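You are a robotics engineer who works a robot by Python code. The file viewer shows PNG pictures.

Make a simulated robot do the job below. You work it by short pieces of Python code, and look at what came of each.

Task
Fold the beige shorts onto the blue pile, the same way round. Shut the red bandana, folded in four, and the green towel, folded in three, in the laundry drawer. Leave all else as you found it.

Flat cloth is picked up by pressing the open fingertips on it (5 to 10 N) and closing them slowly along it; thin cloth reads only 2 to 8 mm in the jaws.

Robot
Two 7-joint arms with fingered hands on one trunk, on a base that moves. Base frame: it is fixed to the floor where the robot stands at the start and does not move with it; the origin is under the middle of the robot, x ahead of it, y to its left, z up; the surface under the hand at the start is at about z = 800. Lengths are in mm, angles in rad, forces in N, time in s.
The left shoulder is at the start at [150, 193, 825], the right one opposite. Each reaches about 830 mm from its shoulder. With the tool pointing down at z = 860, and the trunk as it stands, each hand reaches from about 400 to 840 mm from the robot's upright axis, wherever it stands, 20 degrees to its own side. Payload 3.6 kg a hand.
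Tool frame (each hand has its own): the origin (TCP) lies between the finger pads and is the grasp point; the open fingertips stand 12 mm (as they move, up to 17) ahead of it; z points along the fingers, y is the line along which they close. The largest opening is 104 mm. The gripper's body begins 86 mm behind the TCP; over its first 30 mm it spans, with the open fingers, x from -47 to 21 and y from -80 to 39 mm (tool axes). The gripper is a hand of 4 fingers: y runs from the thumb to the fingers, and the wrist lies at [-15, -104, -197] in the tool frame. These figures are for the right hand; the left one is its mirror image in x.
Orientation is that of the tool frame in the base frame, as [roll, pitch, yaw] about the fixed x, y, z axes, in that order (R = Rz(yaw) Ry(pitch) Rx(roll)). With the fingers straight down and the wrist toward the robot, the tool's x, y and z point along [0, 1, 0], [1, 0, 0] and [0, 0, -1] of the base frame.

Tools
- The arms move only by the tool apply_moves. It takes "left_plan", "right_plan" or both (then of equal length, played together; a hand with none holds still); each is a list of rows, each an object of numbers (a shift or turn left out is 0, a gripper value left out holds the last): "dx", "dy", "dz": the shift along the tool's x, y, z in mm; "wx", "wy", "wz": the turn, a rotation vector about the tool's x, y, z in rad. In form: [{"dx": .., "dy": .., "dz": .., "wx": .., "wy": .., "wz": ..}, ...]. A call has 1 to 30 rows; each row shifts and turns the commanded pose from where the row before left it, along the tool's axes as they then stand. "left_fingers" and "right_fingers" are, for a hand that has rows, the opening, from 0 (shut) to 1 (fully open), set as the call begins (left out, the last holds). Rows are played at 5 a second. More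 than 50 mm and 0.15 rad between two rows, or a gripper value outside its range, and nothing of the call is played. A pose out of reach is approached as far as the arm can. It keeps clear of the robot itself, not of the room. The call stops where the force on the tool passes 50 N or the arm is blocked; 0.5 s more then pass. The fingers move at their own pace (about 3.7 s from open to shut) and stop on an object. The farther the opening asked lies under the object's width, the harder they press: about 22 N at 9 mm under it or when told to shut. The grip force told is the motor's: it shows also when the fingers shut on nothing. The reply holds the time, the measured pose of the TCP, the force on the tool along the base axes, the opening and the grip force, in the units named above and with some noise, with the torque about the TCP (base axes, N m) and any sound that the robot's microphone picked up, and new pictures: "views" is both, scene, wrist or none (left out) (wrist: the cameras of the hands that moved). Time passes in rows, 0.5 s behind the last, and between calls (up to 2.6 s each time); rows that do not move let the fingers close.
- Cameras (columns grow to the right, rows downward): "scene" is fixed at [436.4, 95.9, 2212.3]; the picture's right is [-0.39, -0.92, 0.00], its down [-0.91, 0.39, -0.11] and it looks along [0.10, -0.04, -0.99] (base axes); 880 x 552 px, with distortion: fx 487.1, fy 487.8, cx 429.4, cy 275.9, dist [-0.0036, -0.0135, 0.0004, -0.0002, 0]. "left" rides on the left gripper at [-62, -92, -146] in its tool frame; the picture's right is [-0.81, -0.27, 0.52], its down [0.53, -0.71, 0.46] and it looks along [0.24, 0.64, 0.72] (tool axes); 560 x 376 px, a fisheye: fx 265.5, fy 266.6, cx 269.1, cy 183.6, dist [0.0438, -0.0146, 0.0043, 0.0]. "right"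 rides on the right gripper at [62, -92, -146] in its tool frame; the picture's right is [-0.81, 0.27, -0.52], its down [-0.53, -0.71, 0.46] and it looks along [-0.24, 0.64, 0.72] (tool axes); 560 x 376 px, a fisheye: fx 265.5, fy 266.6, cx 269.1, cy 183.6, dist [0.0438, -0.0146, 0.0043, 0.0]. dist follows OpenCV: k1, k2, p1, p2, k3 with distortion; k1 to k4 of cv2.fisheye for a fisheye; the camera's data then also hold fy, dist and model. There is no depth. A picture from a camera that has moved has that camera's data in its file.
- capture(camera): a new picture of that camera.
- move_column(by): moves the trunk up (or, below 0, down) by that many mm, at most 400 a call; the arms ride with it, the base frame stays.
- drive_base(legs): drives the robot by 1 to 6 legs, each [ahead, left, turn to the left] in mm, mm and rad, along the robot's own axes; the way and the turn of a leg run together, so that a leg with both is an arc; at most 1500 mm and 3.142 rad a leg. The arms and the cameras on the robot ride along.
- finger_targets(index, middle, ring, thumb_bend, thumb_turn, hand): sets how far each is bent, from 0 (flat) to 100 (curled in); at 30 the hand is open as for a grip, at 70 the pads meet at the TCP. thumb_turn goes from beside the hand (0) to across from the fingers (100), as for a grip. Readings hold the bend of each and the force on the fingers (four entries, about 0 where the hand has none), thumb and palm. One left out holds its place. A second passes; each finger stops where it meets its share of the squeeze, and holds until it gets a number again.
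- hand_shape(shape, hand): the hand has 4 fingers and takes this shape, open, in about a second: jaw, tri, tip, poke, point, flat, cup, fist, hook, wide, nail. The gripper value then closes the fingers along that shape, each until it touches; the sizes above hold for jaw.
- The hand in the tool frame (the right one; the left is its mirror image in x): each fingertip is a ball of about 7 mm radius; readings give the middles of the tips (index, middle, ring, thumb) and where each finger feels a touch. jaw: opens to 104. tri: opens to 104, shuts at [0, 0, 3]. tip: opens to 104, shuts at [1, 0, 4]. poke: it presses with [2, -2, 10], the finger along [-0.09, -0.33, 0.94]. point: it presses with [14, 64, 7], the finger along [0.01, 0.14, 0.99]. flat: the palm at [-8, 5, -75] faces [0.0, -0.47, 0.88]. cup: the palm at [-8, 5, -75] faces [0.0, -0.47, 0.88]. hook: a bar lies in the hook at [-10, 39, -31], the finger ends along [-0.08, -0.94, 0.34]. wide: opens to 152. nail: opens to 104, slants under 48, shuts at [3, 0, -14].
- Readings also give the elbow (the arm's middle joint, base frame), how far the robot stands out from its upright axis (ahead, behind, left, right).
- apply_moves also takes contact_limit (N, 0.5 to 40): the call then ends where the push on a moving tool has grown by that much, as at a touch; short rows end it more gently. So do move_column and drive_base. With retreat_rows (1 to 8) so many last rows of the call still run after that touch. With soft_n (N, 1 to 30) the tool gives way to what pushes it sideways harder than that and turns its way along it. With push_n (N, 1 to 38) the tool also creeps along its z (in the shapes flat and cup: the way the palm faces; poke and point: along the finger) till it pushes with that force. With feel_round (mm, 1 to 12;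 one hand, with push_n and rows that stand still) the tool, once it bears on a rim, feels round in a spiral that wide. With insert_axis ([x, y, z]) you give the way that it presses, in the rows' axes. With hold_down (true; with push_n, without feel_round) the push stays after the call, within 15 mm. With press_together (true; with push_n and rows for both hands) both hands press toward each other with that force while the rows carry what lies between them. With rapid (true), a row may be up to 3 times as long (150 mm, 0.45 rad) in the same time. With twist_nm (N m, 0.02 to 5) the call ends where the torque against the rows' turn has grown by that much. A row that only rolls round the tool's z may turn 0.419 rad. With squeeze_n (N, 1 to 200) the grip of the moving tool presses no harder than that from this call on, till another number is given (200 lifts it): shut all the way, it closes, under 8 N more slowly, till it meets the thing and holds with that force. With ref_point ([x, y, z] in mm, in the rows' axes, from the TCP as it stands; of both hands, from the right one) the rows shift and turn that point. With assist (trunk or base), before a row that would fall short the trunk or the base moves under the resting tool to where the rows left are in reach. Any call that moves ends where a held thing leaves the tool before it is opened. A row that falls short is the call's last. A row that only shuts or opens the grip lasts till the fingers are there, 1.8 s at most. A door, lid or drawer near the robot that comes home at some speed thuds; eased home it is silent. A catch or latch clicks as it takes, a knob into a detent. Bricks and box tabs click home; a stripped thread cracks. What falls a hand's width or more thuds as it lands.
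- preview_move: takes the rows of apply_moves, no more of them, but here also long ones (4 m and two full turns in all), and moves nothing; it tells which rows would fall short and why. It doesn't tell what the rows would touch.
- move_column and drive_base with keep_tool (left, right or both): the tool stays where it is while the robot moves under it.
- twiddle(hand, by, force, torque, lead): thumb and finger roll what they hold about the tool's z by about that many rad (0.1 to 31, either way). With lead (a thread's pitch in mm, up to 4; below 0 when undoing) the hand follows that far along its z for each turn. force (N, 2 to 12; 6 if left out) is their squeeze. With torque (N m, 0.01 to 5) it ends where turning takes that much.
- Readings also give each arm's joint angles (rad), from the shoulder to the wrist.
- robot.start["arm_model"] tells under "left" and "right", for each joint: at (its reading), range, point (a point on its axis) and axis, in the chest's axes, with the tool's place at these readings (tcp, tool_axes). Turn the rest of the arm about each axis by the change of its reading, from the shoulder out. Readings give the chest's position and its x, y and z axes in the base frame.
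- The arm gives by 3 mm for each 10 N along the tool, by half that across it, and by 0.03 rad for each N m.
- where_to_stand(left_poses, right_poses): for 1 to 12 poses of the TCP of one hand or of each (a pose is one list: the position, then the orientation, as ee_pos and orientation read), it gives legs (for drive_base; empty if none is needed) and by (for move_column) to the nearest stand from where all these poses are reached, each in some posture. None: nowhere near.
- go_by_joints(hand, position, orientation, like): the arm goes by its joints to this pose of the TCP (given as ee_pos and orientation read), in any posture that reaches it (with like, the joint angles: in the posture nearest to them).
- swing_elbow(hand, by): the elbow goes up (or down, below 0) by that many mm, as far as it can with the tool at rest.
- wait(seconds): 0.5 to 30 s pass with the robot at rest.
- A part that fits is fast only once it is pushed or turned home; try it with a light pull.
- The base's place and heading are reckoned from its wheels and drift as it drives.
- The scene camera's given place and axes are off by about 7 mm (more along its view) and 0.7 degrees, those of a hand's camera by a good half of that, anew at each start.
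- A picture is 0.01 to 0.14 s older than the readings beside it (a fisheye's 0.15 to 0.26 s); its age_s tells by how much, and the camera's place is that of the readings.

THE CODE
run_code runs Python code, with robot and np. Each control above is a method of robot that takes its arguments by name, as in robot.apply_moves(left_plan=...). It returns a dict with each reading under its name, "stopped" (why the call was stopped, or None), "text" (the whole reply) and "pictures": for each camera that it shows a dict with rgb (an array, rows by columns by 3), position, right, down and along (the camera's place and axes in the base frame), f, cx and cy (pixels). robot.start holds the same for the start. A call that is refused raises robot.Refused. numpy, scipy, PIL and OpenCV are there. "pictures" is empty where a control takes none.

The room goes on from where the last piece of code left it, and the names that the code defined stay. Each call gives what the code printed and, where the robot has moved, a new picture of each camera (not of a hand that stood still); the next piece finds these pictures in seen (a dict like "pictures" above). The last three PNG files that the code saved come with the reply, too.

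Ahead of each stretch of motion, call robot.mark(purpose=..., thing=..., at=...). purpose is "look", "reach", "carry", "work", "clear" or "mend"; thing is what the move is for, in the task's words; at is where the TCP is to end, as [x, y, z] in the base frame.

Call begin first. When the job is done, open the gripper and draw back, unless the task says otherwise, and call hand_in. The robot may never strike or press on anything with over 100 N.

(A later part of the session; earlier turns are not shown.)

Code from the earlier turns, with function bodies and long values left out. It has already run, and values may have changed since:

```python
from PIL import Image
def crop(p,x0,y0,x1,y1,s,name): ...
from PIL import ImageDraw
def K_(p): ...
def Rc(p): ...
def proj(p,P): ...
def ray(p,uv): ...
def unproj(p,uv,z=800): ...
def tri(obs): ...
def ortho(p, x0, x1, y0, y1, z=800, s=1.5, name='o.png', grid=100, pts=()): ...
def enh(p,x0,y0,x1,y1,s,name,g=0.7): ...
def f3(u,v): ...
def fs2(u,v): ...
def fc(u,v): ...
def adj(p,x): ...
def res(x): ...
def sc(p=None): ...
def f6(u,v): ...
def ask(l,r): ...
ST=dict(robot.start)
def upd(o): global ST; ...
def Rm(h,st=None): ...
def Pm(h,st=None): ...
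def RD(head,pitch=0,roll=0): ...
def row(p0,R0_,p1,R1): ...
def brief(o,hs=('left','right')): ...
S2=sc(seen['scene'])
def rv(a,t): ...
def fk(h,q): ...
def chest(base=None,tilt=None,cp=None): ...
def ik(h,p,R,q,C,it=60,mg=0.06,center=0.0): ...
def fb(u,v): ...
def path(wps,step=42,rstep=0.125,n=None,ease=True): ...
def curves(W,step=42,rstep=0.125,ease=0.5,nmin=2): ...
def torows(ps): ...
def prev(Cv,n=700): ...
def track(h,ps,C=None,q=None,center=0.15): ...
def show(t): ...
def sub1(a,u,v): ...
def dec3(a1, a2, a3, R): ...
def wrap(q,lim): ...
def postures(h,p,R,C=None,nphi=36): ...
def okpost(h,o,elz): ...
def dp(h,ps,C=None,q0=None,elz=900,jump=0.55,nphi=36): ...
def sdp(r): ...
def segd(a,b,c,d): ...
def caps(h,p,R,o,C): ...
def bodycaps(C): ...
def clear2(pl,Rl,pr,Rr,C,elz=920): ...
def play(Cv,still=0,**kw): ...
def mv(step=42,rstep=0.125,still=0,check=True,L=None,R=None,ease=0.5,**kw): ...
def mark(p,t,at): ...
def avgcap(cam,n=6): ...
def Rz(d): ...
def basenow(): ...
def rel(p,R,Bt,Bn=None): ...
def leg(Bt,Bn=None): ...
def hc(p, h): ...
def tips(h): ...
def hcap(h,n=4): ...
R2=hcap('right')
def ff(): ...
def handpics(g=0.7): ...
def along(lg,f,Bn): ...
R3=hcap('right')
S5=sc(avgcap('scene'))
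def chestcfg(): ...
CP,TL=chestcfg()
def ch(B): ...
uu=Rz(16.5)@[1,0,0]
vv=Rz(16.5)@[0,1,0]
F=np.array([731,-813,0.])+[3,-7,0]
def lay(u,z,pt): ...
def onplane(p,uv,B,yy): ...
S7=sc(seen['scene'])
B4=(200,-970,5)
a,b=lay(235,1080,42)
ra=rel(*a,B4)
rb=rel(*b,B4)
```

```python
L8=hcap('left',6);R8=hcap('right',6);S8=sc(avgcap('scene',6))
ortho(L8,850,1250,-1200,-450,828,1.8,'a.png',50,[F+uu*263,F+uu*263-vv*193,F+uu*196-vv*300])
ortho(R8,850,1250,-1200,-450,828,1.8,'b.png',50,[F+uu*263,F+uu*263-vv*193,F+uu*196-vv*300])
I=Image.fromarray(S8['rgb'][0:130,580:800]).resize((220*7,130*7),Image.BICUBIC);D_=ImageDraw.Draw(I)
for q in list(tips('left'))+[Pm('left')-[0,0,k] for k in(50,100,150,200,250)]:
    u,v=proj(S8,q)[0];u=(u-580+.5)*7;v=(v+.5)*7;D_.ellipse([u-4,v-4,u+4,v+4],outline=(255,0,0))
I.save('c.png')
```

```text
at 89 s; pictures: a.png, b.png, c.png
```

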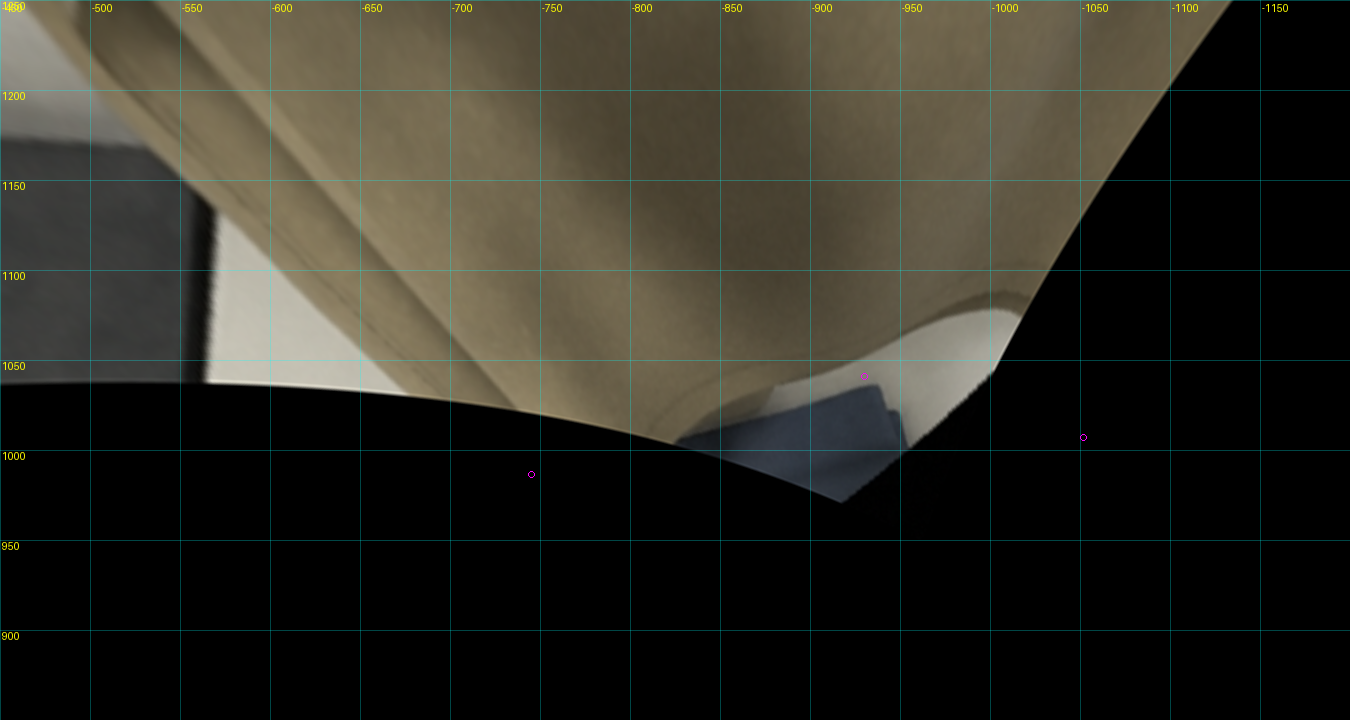

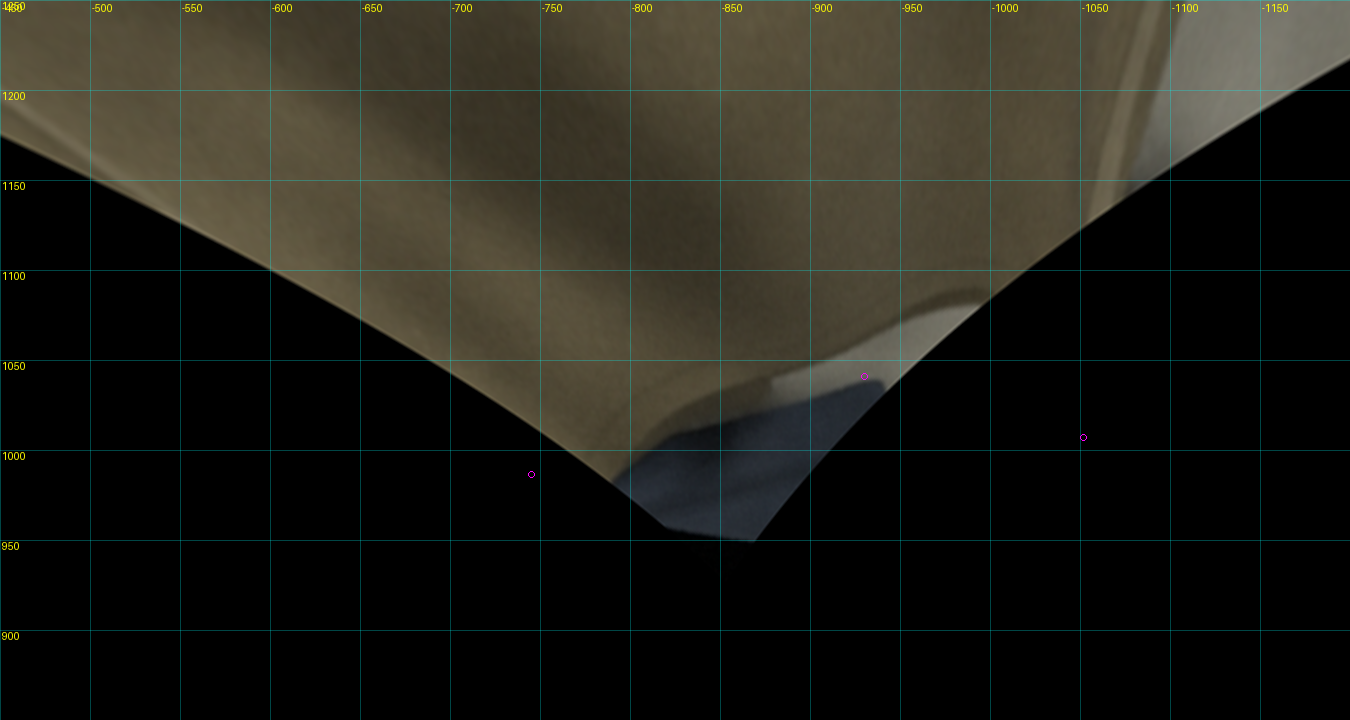

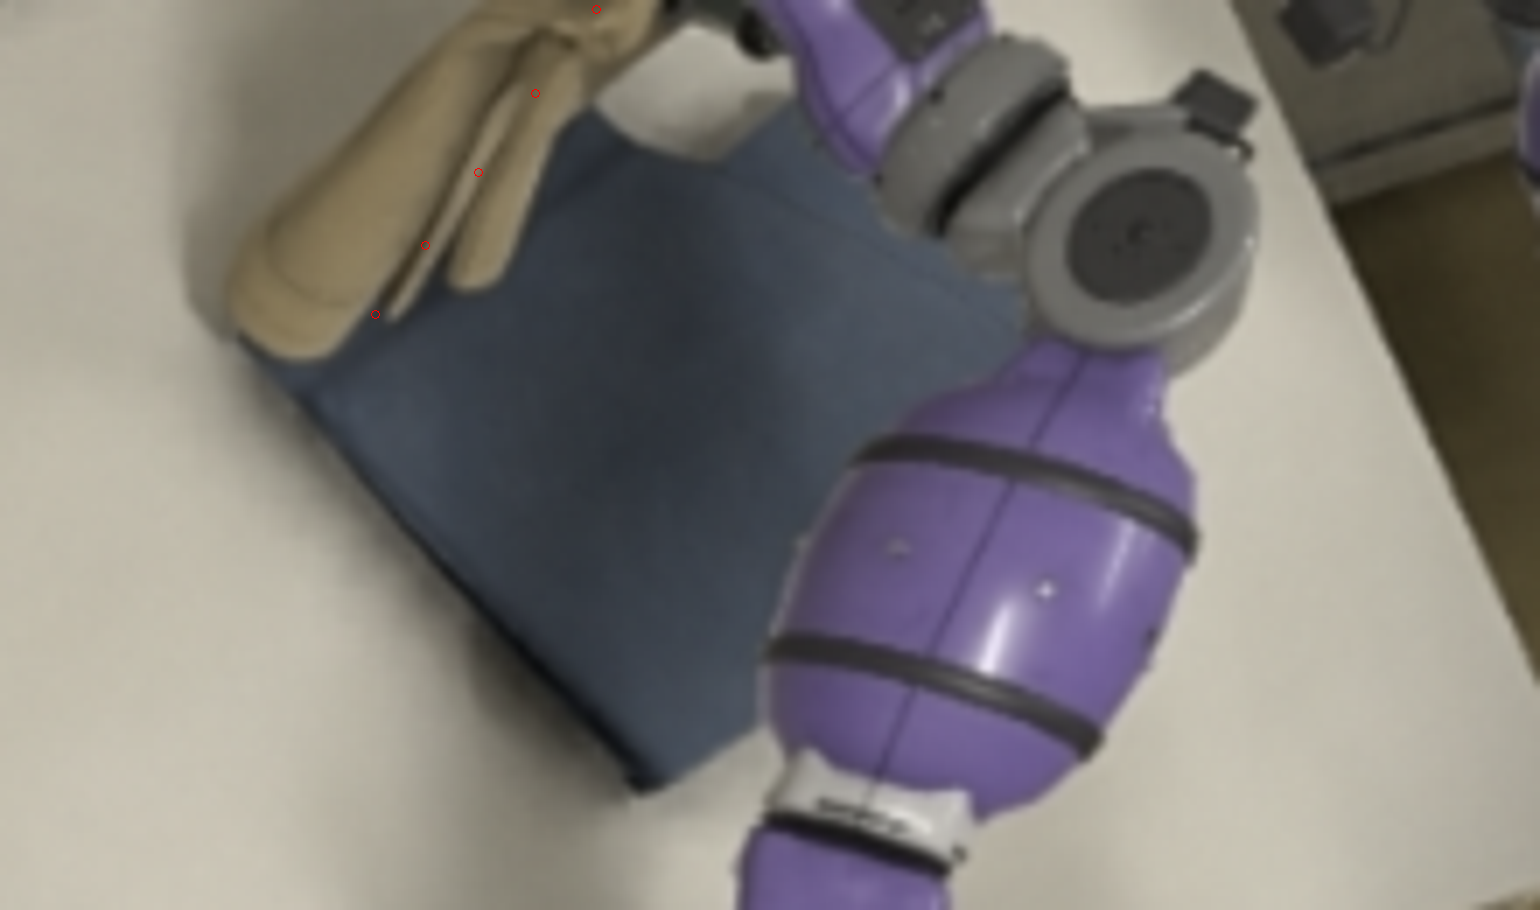

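```python
F=np.array([731,-813,0.])+[-1,-15,0]
pts=[(246,1048,42),(230,1026,42),(200,1009,42),(152,975,42),(100,928,42)]
W=[lay(*p) for p in pts]
mark('carry','beige shorts',lay(35,862,42)[1][0])
o=mv(L=[w[0] for w in W],R=[w[1] for w in W],step=15)
I=Image.fromarray(sc()['rgb'][0:130,580:800]).resize((220*6,130*6),Image.BICUBIC);I.save('c.png')
```

```text
17 rows: every row is in reach
t 92.7 stopped: None | base [202.0, -961.5, 0.072] chest [260.6, -955.6, 1133.9]
  left [836.7, -838.2, 928.5] [2.407, -0.001, 1.843] F [0.4, -0.2, -0.7] w 0.0 g 21.9 q [1.4, 0.43, -1.08, 1.87, -0.36, -1.45, 1.25] el [485.0, -639.0, 940.0]
  right [887.6, -1020.4, 928.0] [2.412, -0.004, 1.838] F [0.1, -0.1, 0.3] w 0.0 g 22.8 q [1.16, 0.51, -0.61, 1.8, 0.04, -0.8, 0.7] el [484.0, -1269.0, 908.0]
  # left joints allow a turn about the tool's z of: [4.712, -1.92]
  # right joints allow a turn about the tool's z of: [1.047, -0.698]
at 93 s; pictures: scene, right, left, c.png
```

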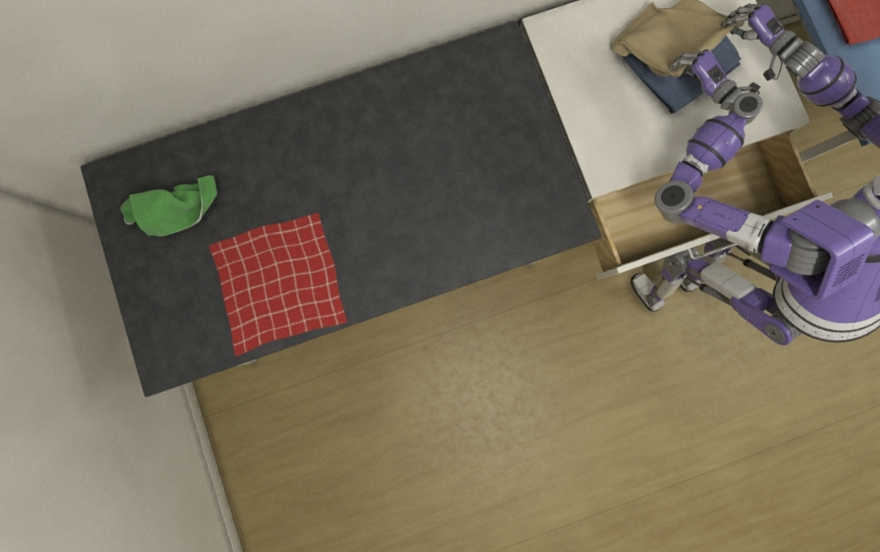

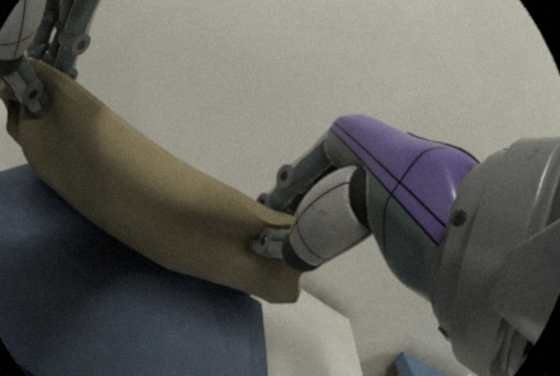

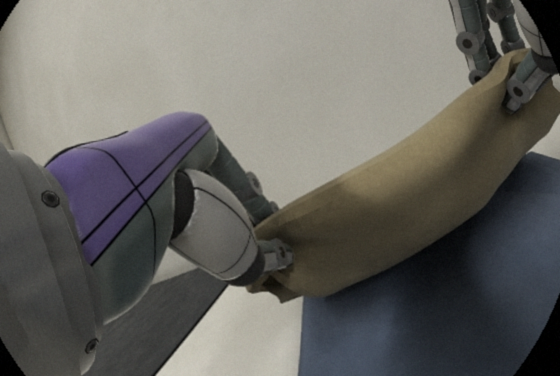

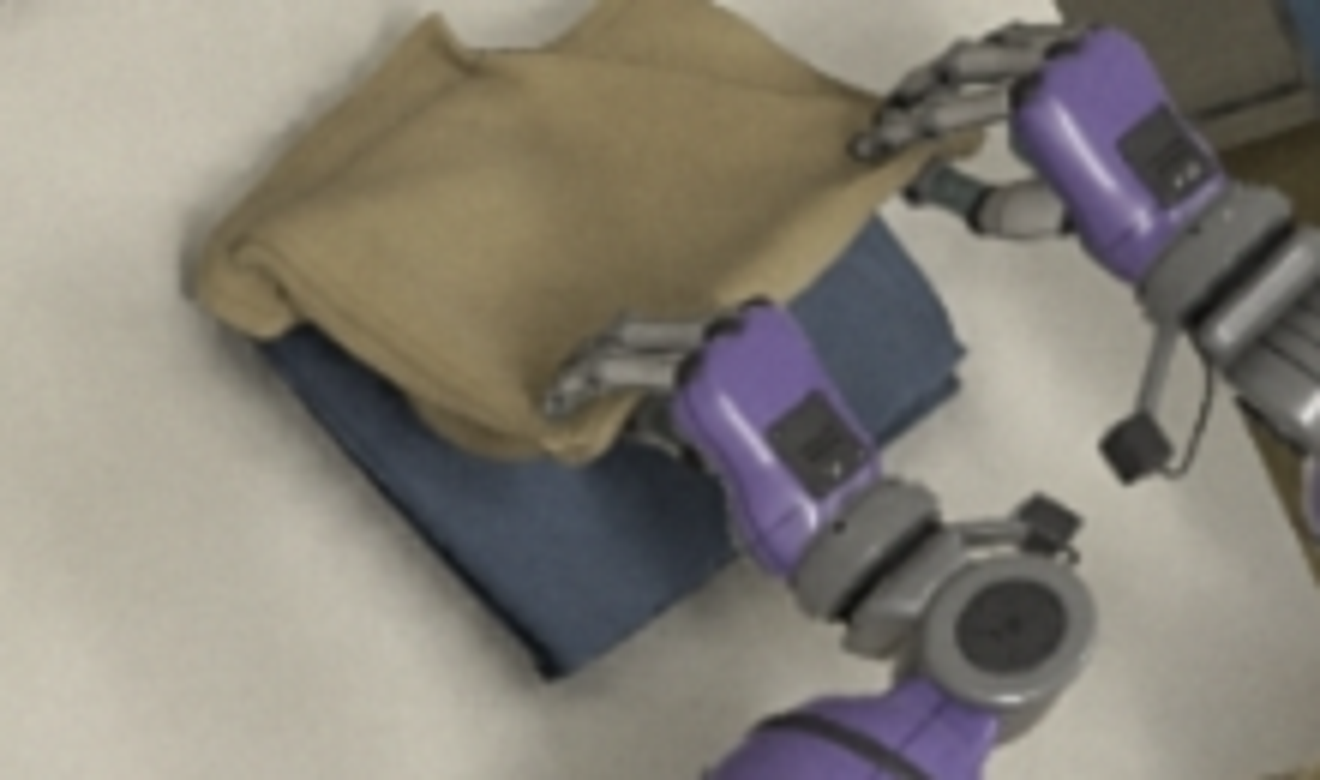

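```python
R9=hcap('right',6);L9=hcap('left',6)
for z in(720,760,800,840,880):
    print(z,unproj(R9,[(400,352),(434,375)],z)[:,:2].round().tolist(),unproj(S8,[(866,145),(802,0),(860,143)],z)[:,:2].round().tolist())
ortho(L9,750,1250,-1200,-650,828,1.8,'a.png',50,[F+uu*k for k in(0,100,200,263)]+[F+uu*k-vv*277 for k in(0,100,200)])
ortho(R9,750,1250,-1400,-650,828,1.8,'b.png',50,[F+uu*k for k in(0,100,200,263)]+[F+uu*k-vv*277 for k in(0,100,200)])
```

```text
720 [[1319.0, -1591.0], [1275.0, -1737.0]] [[419.0, -1418.0], [942.0, -1458.0], [432.0, -1403.0]]
760 [[1224.0, -1499.0], [1186.0, -1623.0]] [[419.0, -1378.0], [928.0, -1416.0], [432.0, -1362.0]]
800 [[1128.0, -1408.0], [1097.0, -1508.0]] [[420.0, -1337.0], [914.0, -1374.0], [432.0, -1322.0]]
840 [[1032.0, -1316.0], [1009.0, -1393.0]] [[420.0, -1296.0], [901.0, -1333.0], [432.0, -1282.0]]
880 [[936.0, -1224.0], [920.0, -1279.0]] [[421.0, -1256.0], [887.0, -1291.0], [433.0, -1242.0]]
at 93 s; pictures: a.png, b.png
```

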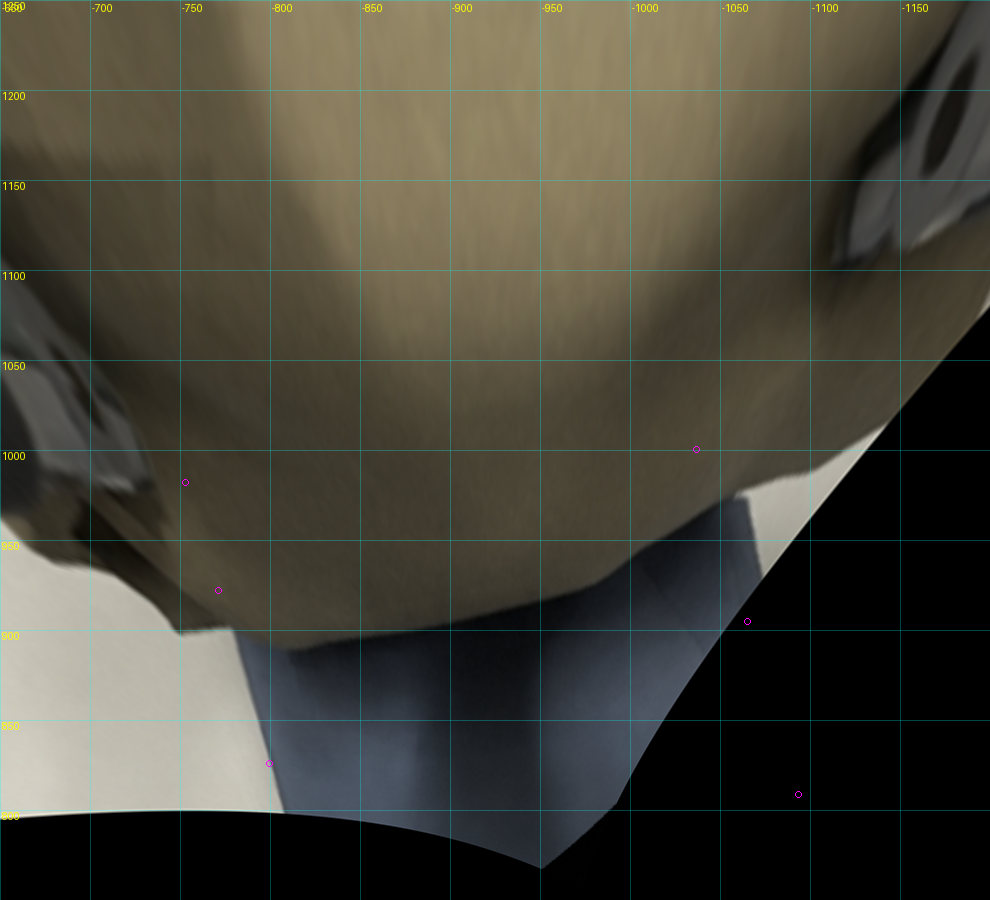

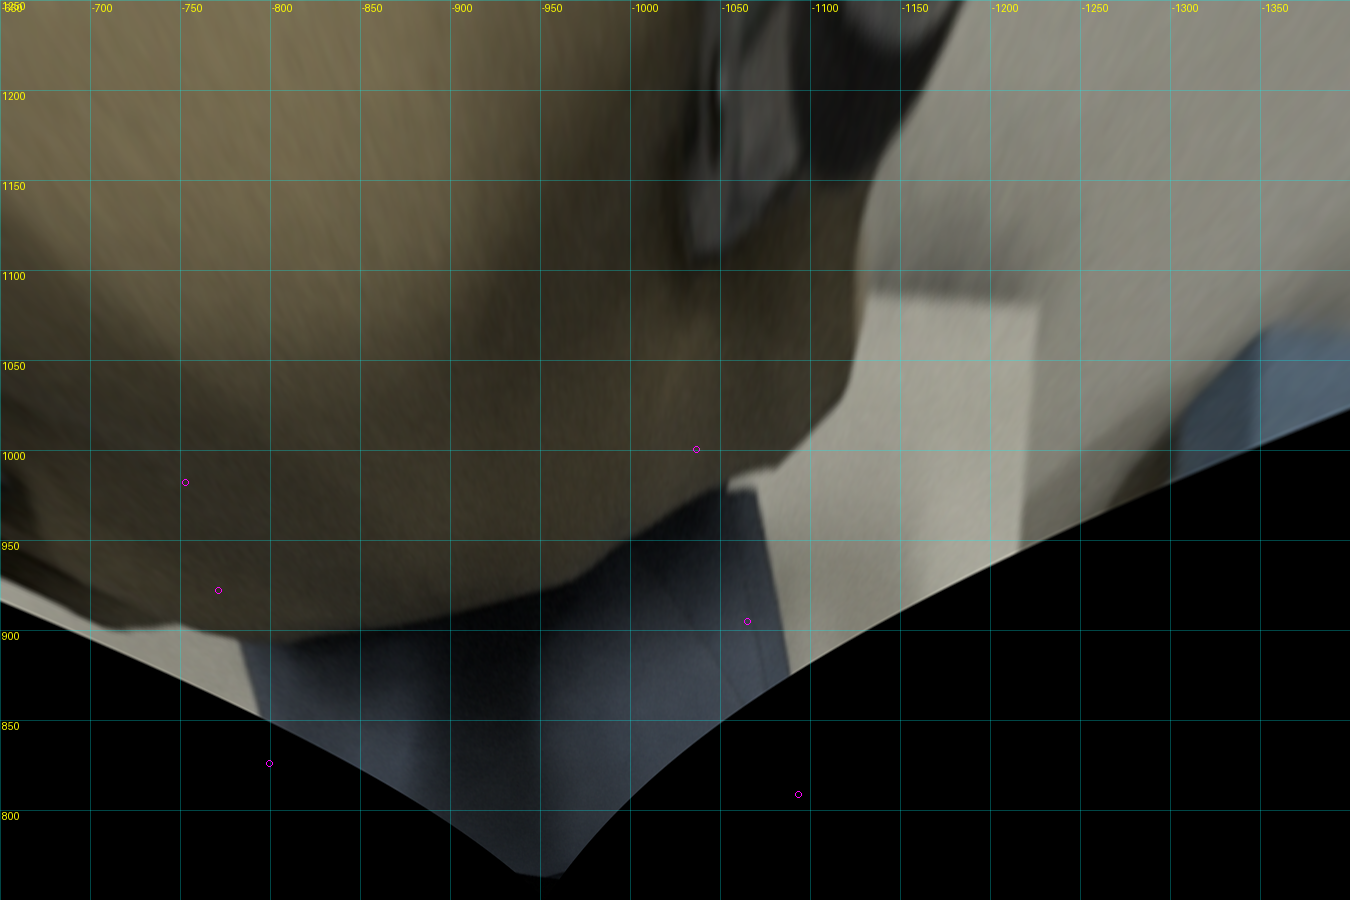

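```python
pts=[(64,896,40),(40,874,38),(28,861,38)]
W=[lay(*p) for p in pts]
o=mv(L=[w[0] for w in W],R=[w[1] for w in W],step=12,still=2)
I=Image.fromarray(sc(avgcap('scene',4))['rgb'][0:130,580:800]).resize((220*6,130*6),Image.BICUBIC);I.save('c.png')
```

```text
10 rows: every row is in reach
t 95.3 stopped: None | base [202.0, -961.5, 0.072] chest [260.6, -955.6, 1134.5]
  left [768.6, -858.7, 861.4] [2.478, 0.003, 1.839] F [0.9, 0.5, 1.0] w 0.0 g 22.1 q [1.24, 0.45, -1.18, 1.99, -0.47, -1.56, 1.34] el [451.0, -637.0, 907.0]
  right [818.9, -1040.8, 861.2] [2.477, 0.003, 1.844] F [1.1, -0.2, 1.4] w 0.0 g 22.2 q [0.91, 0.61, -0.59, 1.98, -0.05, -0.78, 0.77] el [420.0, -1302.0, 884.0]
  # left joints allow a turn about the tool's z of: [5.236, -1.745]
  # right joints allow a turn about the tool's z of: [1.047, -0.873]
at 95 s; pictures: scene, right, left, c.png
```

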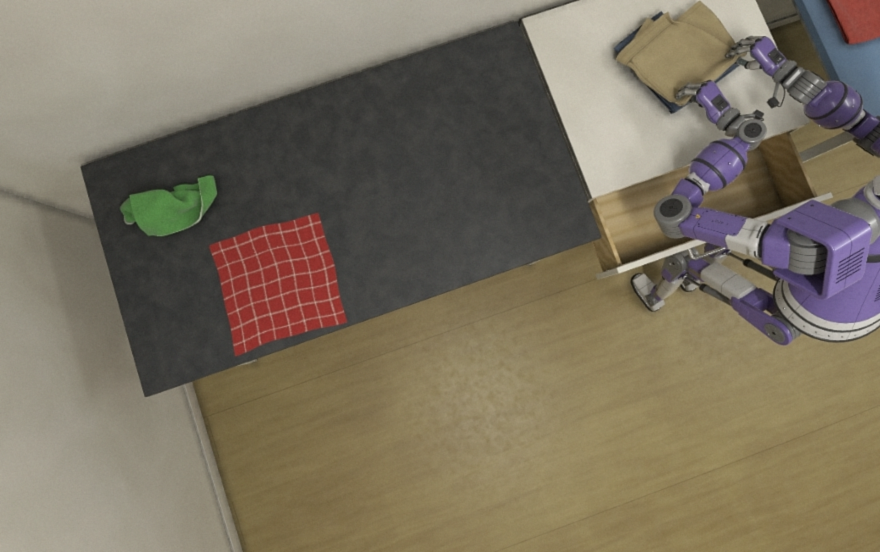

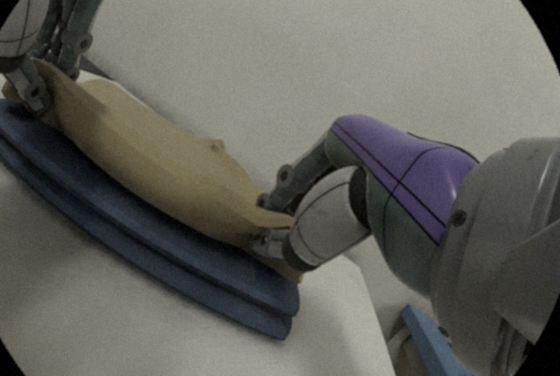

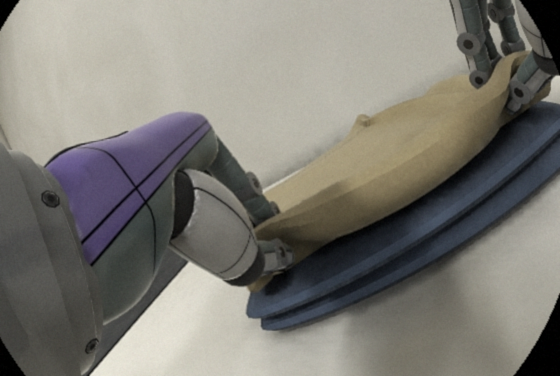

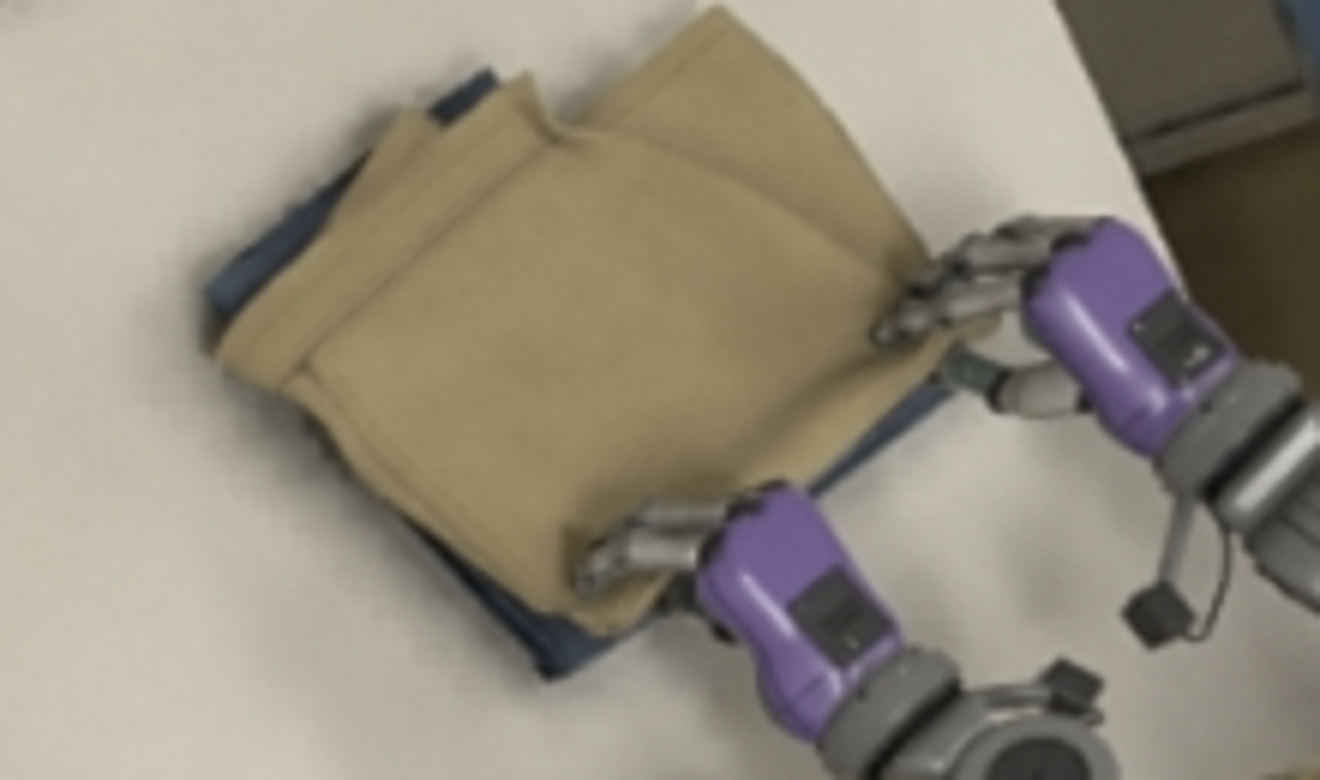

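```python
pl,pr=Pm('left'),Pm('right');Rl=Rr=RD(15.5,38)
mark('clear','beige shorts',pr-uu*95+[0,0,80])
bz=[(0,0),(0,1),(0,2),(0,4),(0,5),(1,7),(2,8),(4,9),(8,11),(15,14),(25,19),(38,26),(54,37),(70,52),(84,68),(92,80)]
Cv={'left':[(pl-uu*b+[0,0,z],Rl if i else Rm('left')) for i,(b,z) in enumerate(bz)],'right':[(pr-uu*b+[0,0,z],Rr if i else Rm('right')) for i,(b,z) in enumerate(bz)]}
for h in Cv: Cv[h]=[(p,R if i<10 else RD(15.5,38-4*(i-9))) for i,(p,R) in enumerate(Cv[h])]
prev(Cv);o=play(Cv,left_fingers=0.45,right_fingers=0.45)
S10=sc(avgcap('scene',4));I=Image.fromarray(S10['rgb'][0:130,580:800]).resize((220*6,130*6),Image.BICUBIC);I.save('c.png')
```

```text
15 rows: every row is in reach
t 99.0 stopped: None | base [202.0, -961.5, 0.072] chest [260.4, -955.5, 1134.1]
  left [679.4, -884.3, 941.0] [2.899, -0.005, 1.837] F [0.1, 0.2, 0.4] w 47.2 g 0.1 q [1.01, -0.12, -0.59, 2.27, -0.51, -2.01, 0.44] el [426.0, -805.0, 859.0]
  right [729.7, -1067.8, 940.7] [2.897, 0.002, 1.839] F [0.4, -0.4, -0.1] w 47.6 g 0.1 q [1.2, 0.74, -0.53, 2.3, 0.57, -1.54, 0.7] el [472.0, -1333.0, 949.0]
  # left joints allow a turn about the tool's z of: [4.712, -0.524]
  # right joints allow a turn about the tool's z of: [0.698, -4.014]
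at 99 s; pictures: scene, right, left, c.png
```

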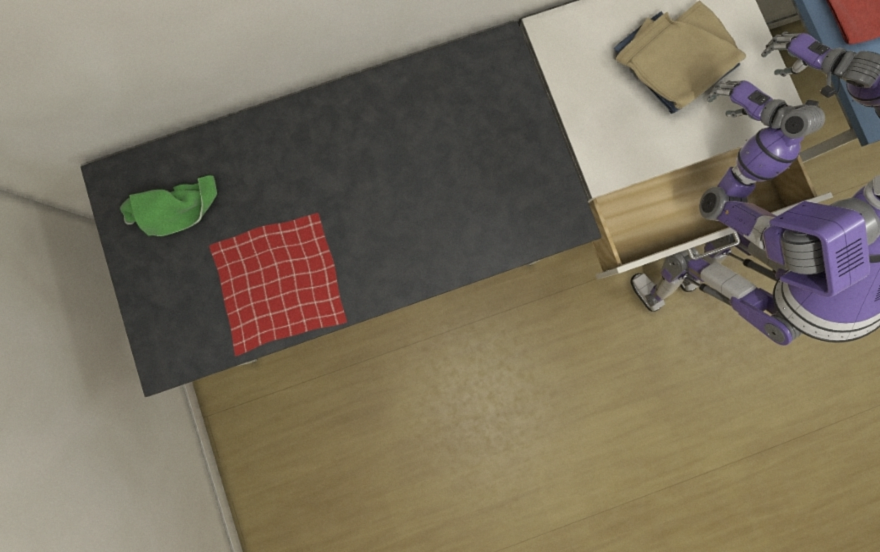

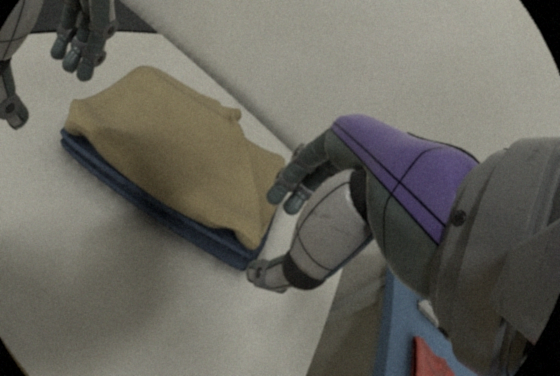

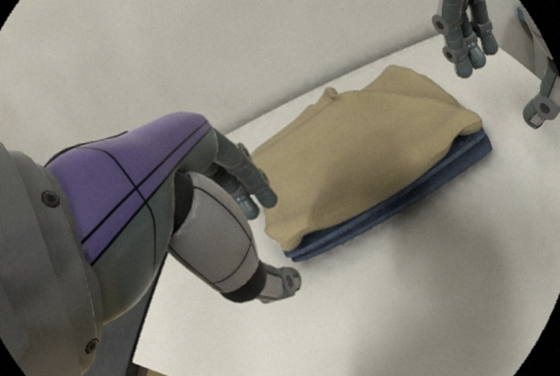

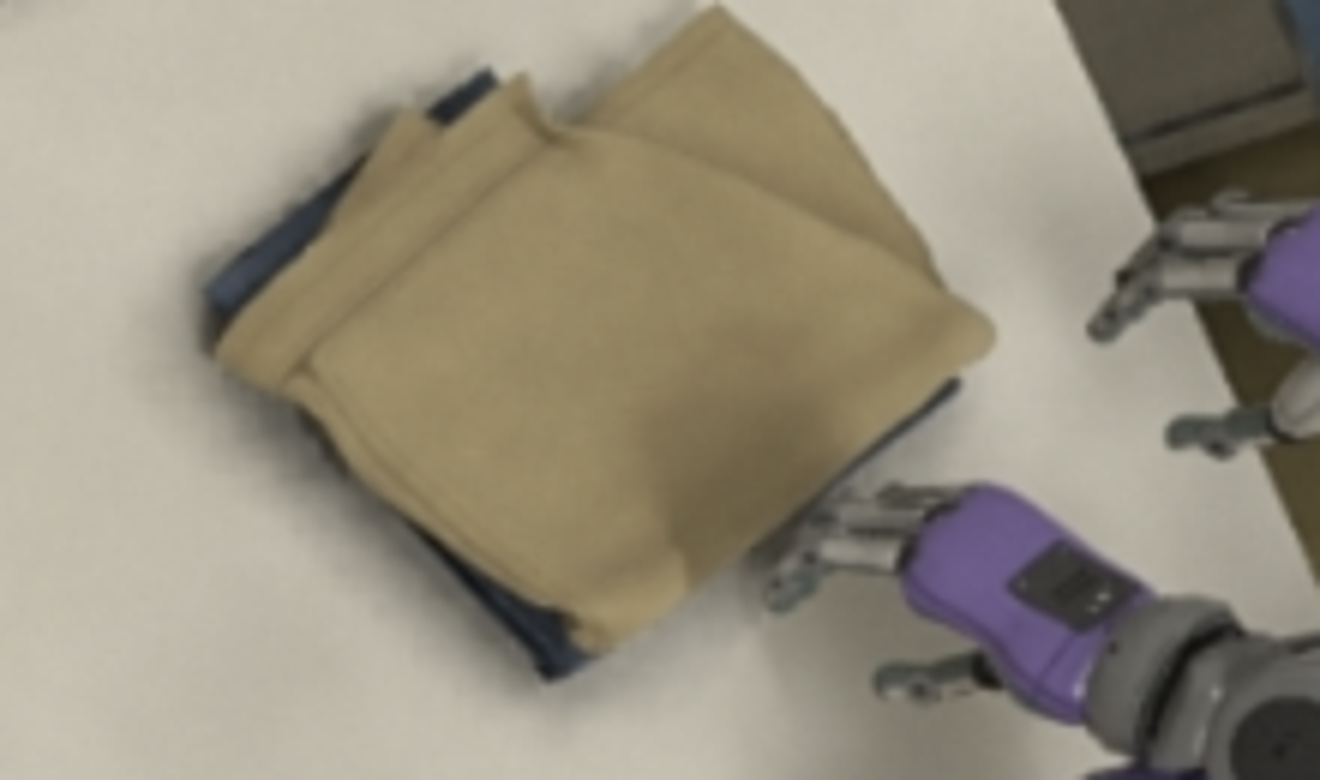

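```python
L10=hcap('left',8);R10=hcap('right',8)
enh(L10,230,40,510,280,5,'a.png',1.0);enh(R10,40,40,320,290,5,'b.png',0.8)
ortho(S10,680,1120,-1160,-680,842,2.2,'c.png',50)
```

```text
at 99 s; pictures: a.png, b.png, c.png
```

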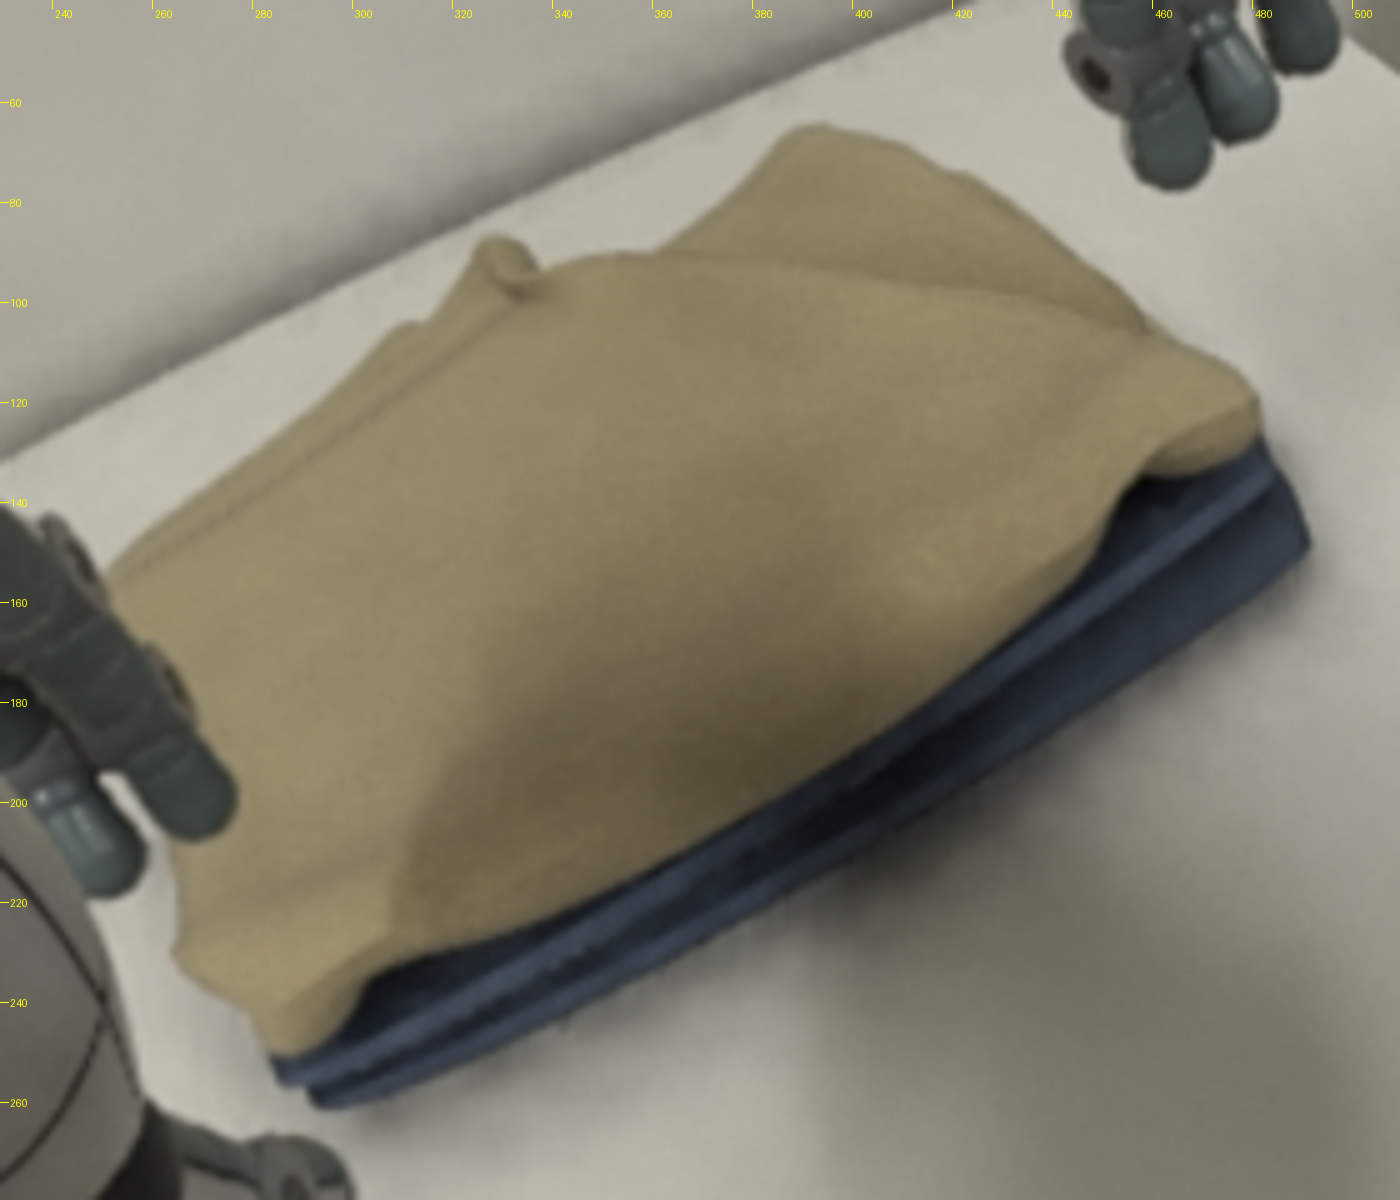

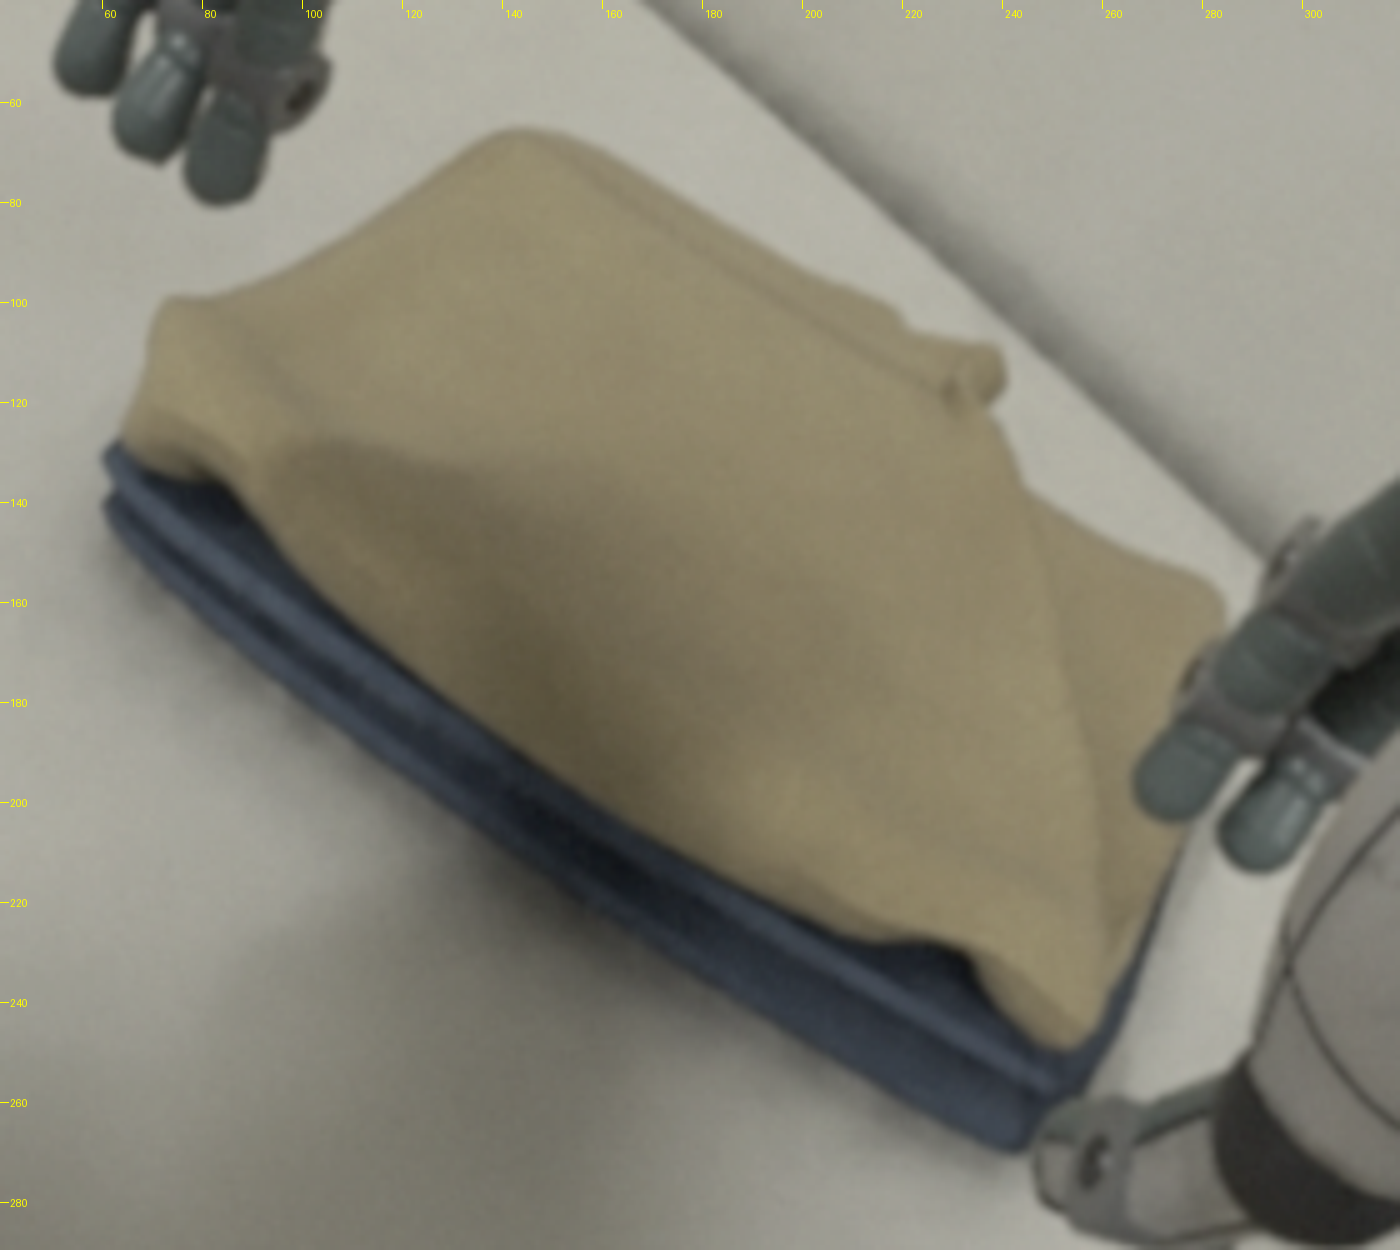

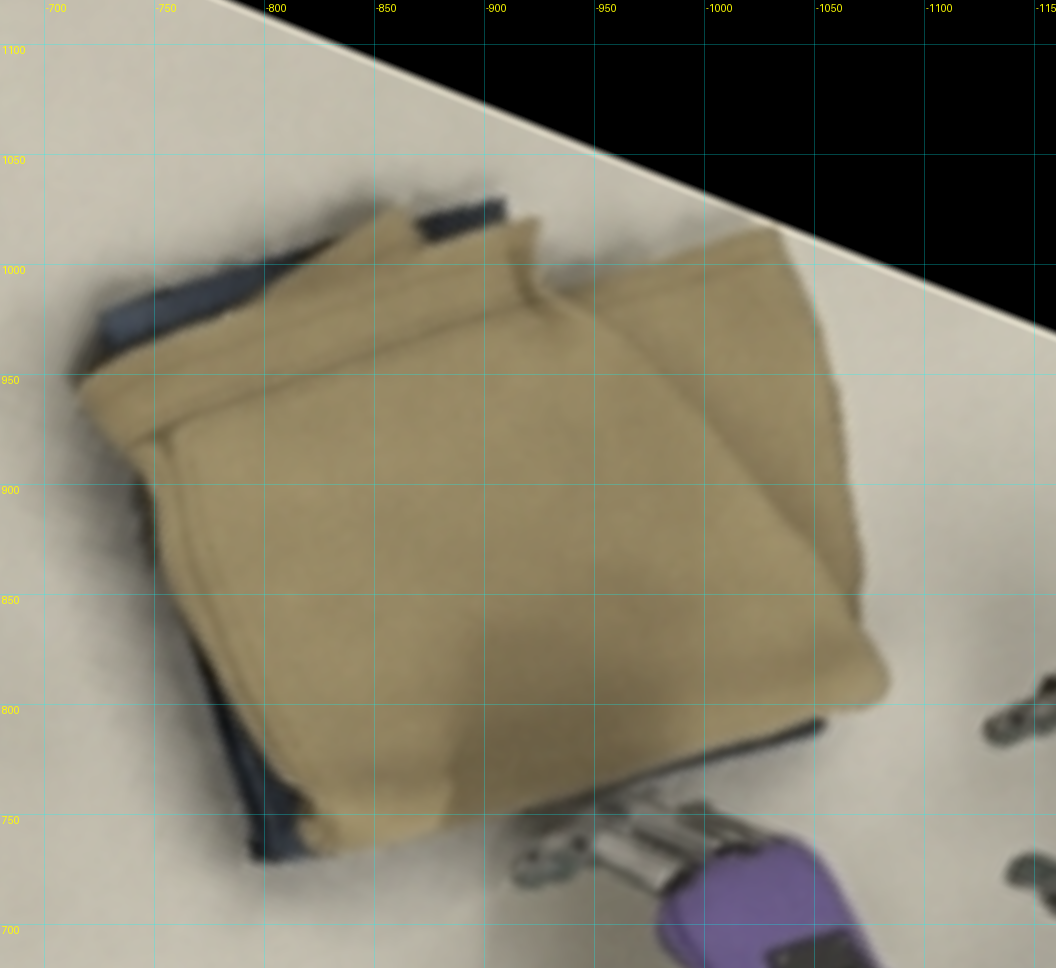

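```python
B5=(186,507,-5.7)
fw=Rz(-5.7)@[1,0,0];lf=Rz(-5.7)@[0,1,0]
a=rel(np.array([186,507,960])+fw*640+lf*150,RD(-5.7,15),B5);print(a[0])
mark('reach','laundry drawer',[355,-560,850])
o=mv(L=[((Pm('left')+a[0])/2+[0,0,12],RD(10,15)),a],step=35)
Bd=(105,0,0)
o=brief(robot.drive_base(legs=[leg(Bd)]))
S11=sc(o['pictures']['scene'])
ortho(S11,0,700,-1250,-300,769,1.4,'c.png',50)
```

```text
[ 829.55116529 -765.84843487  960.        ]
7 rows: every row is in reach
t 100.8 stopped: None | base [202.0, -961.5, 0.072] chest [260.5, -955.6, 1133.7]
  left [829.6, -765.2, 960.0] [2.885, 0.003, 1.647] F [-0.4, 0.3, 0.1] w 47.2 g 0.0 q [1.32, 0.27, -0.34, 1.82, 0.21, -1.6, 0.39] el [488.0, -670.0, 925.1]
  # left joints allow a turn about the tool's z of: [2.443, -1.745]
t 109.4 stopped: None | base [99.6, 0.5, 0.002] chest [162.7, 0.2, 1133.8]
  left [743.8, 148.7, 960.3] [2.883, 0.003, 1.573] F [-0.4, 0.7, -0.1] w 47.2 g 0.0 q [1.32, 0.27, -0.35, 1.82, 0.21, -1.6, 0.4] el [410.0, 268.0, 925.0]
  right [622.7, -145.5, 941.3] [2.897, 0.003, 1.767] F [-0.3, -0.4, 0.2] w 47.6 g 0.1 q [1.2, 0.74, -0.53, 2.3, 0.58, -1.55, 0.7] el [348.0, -392.0, 948.0]
at 109 s; pictures: scene, right, left, c.png
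```

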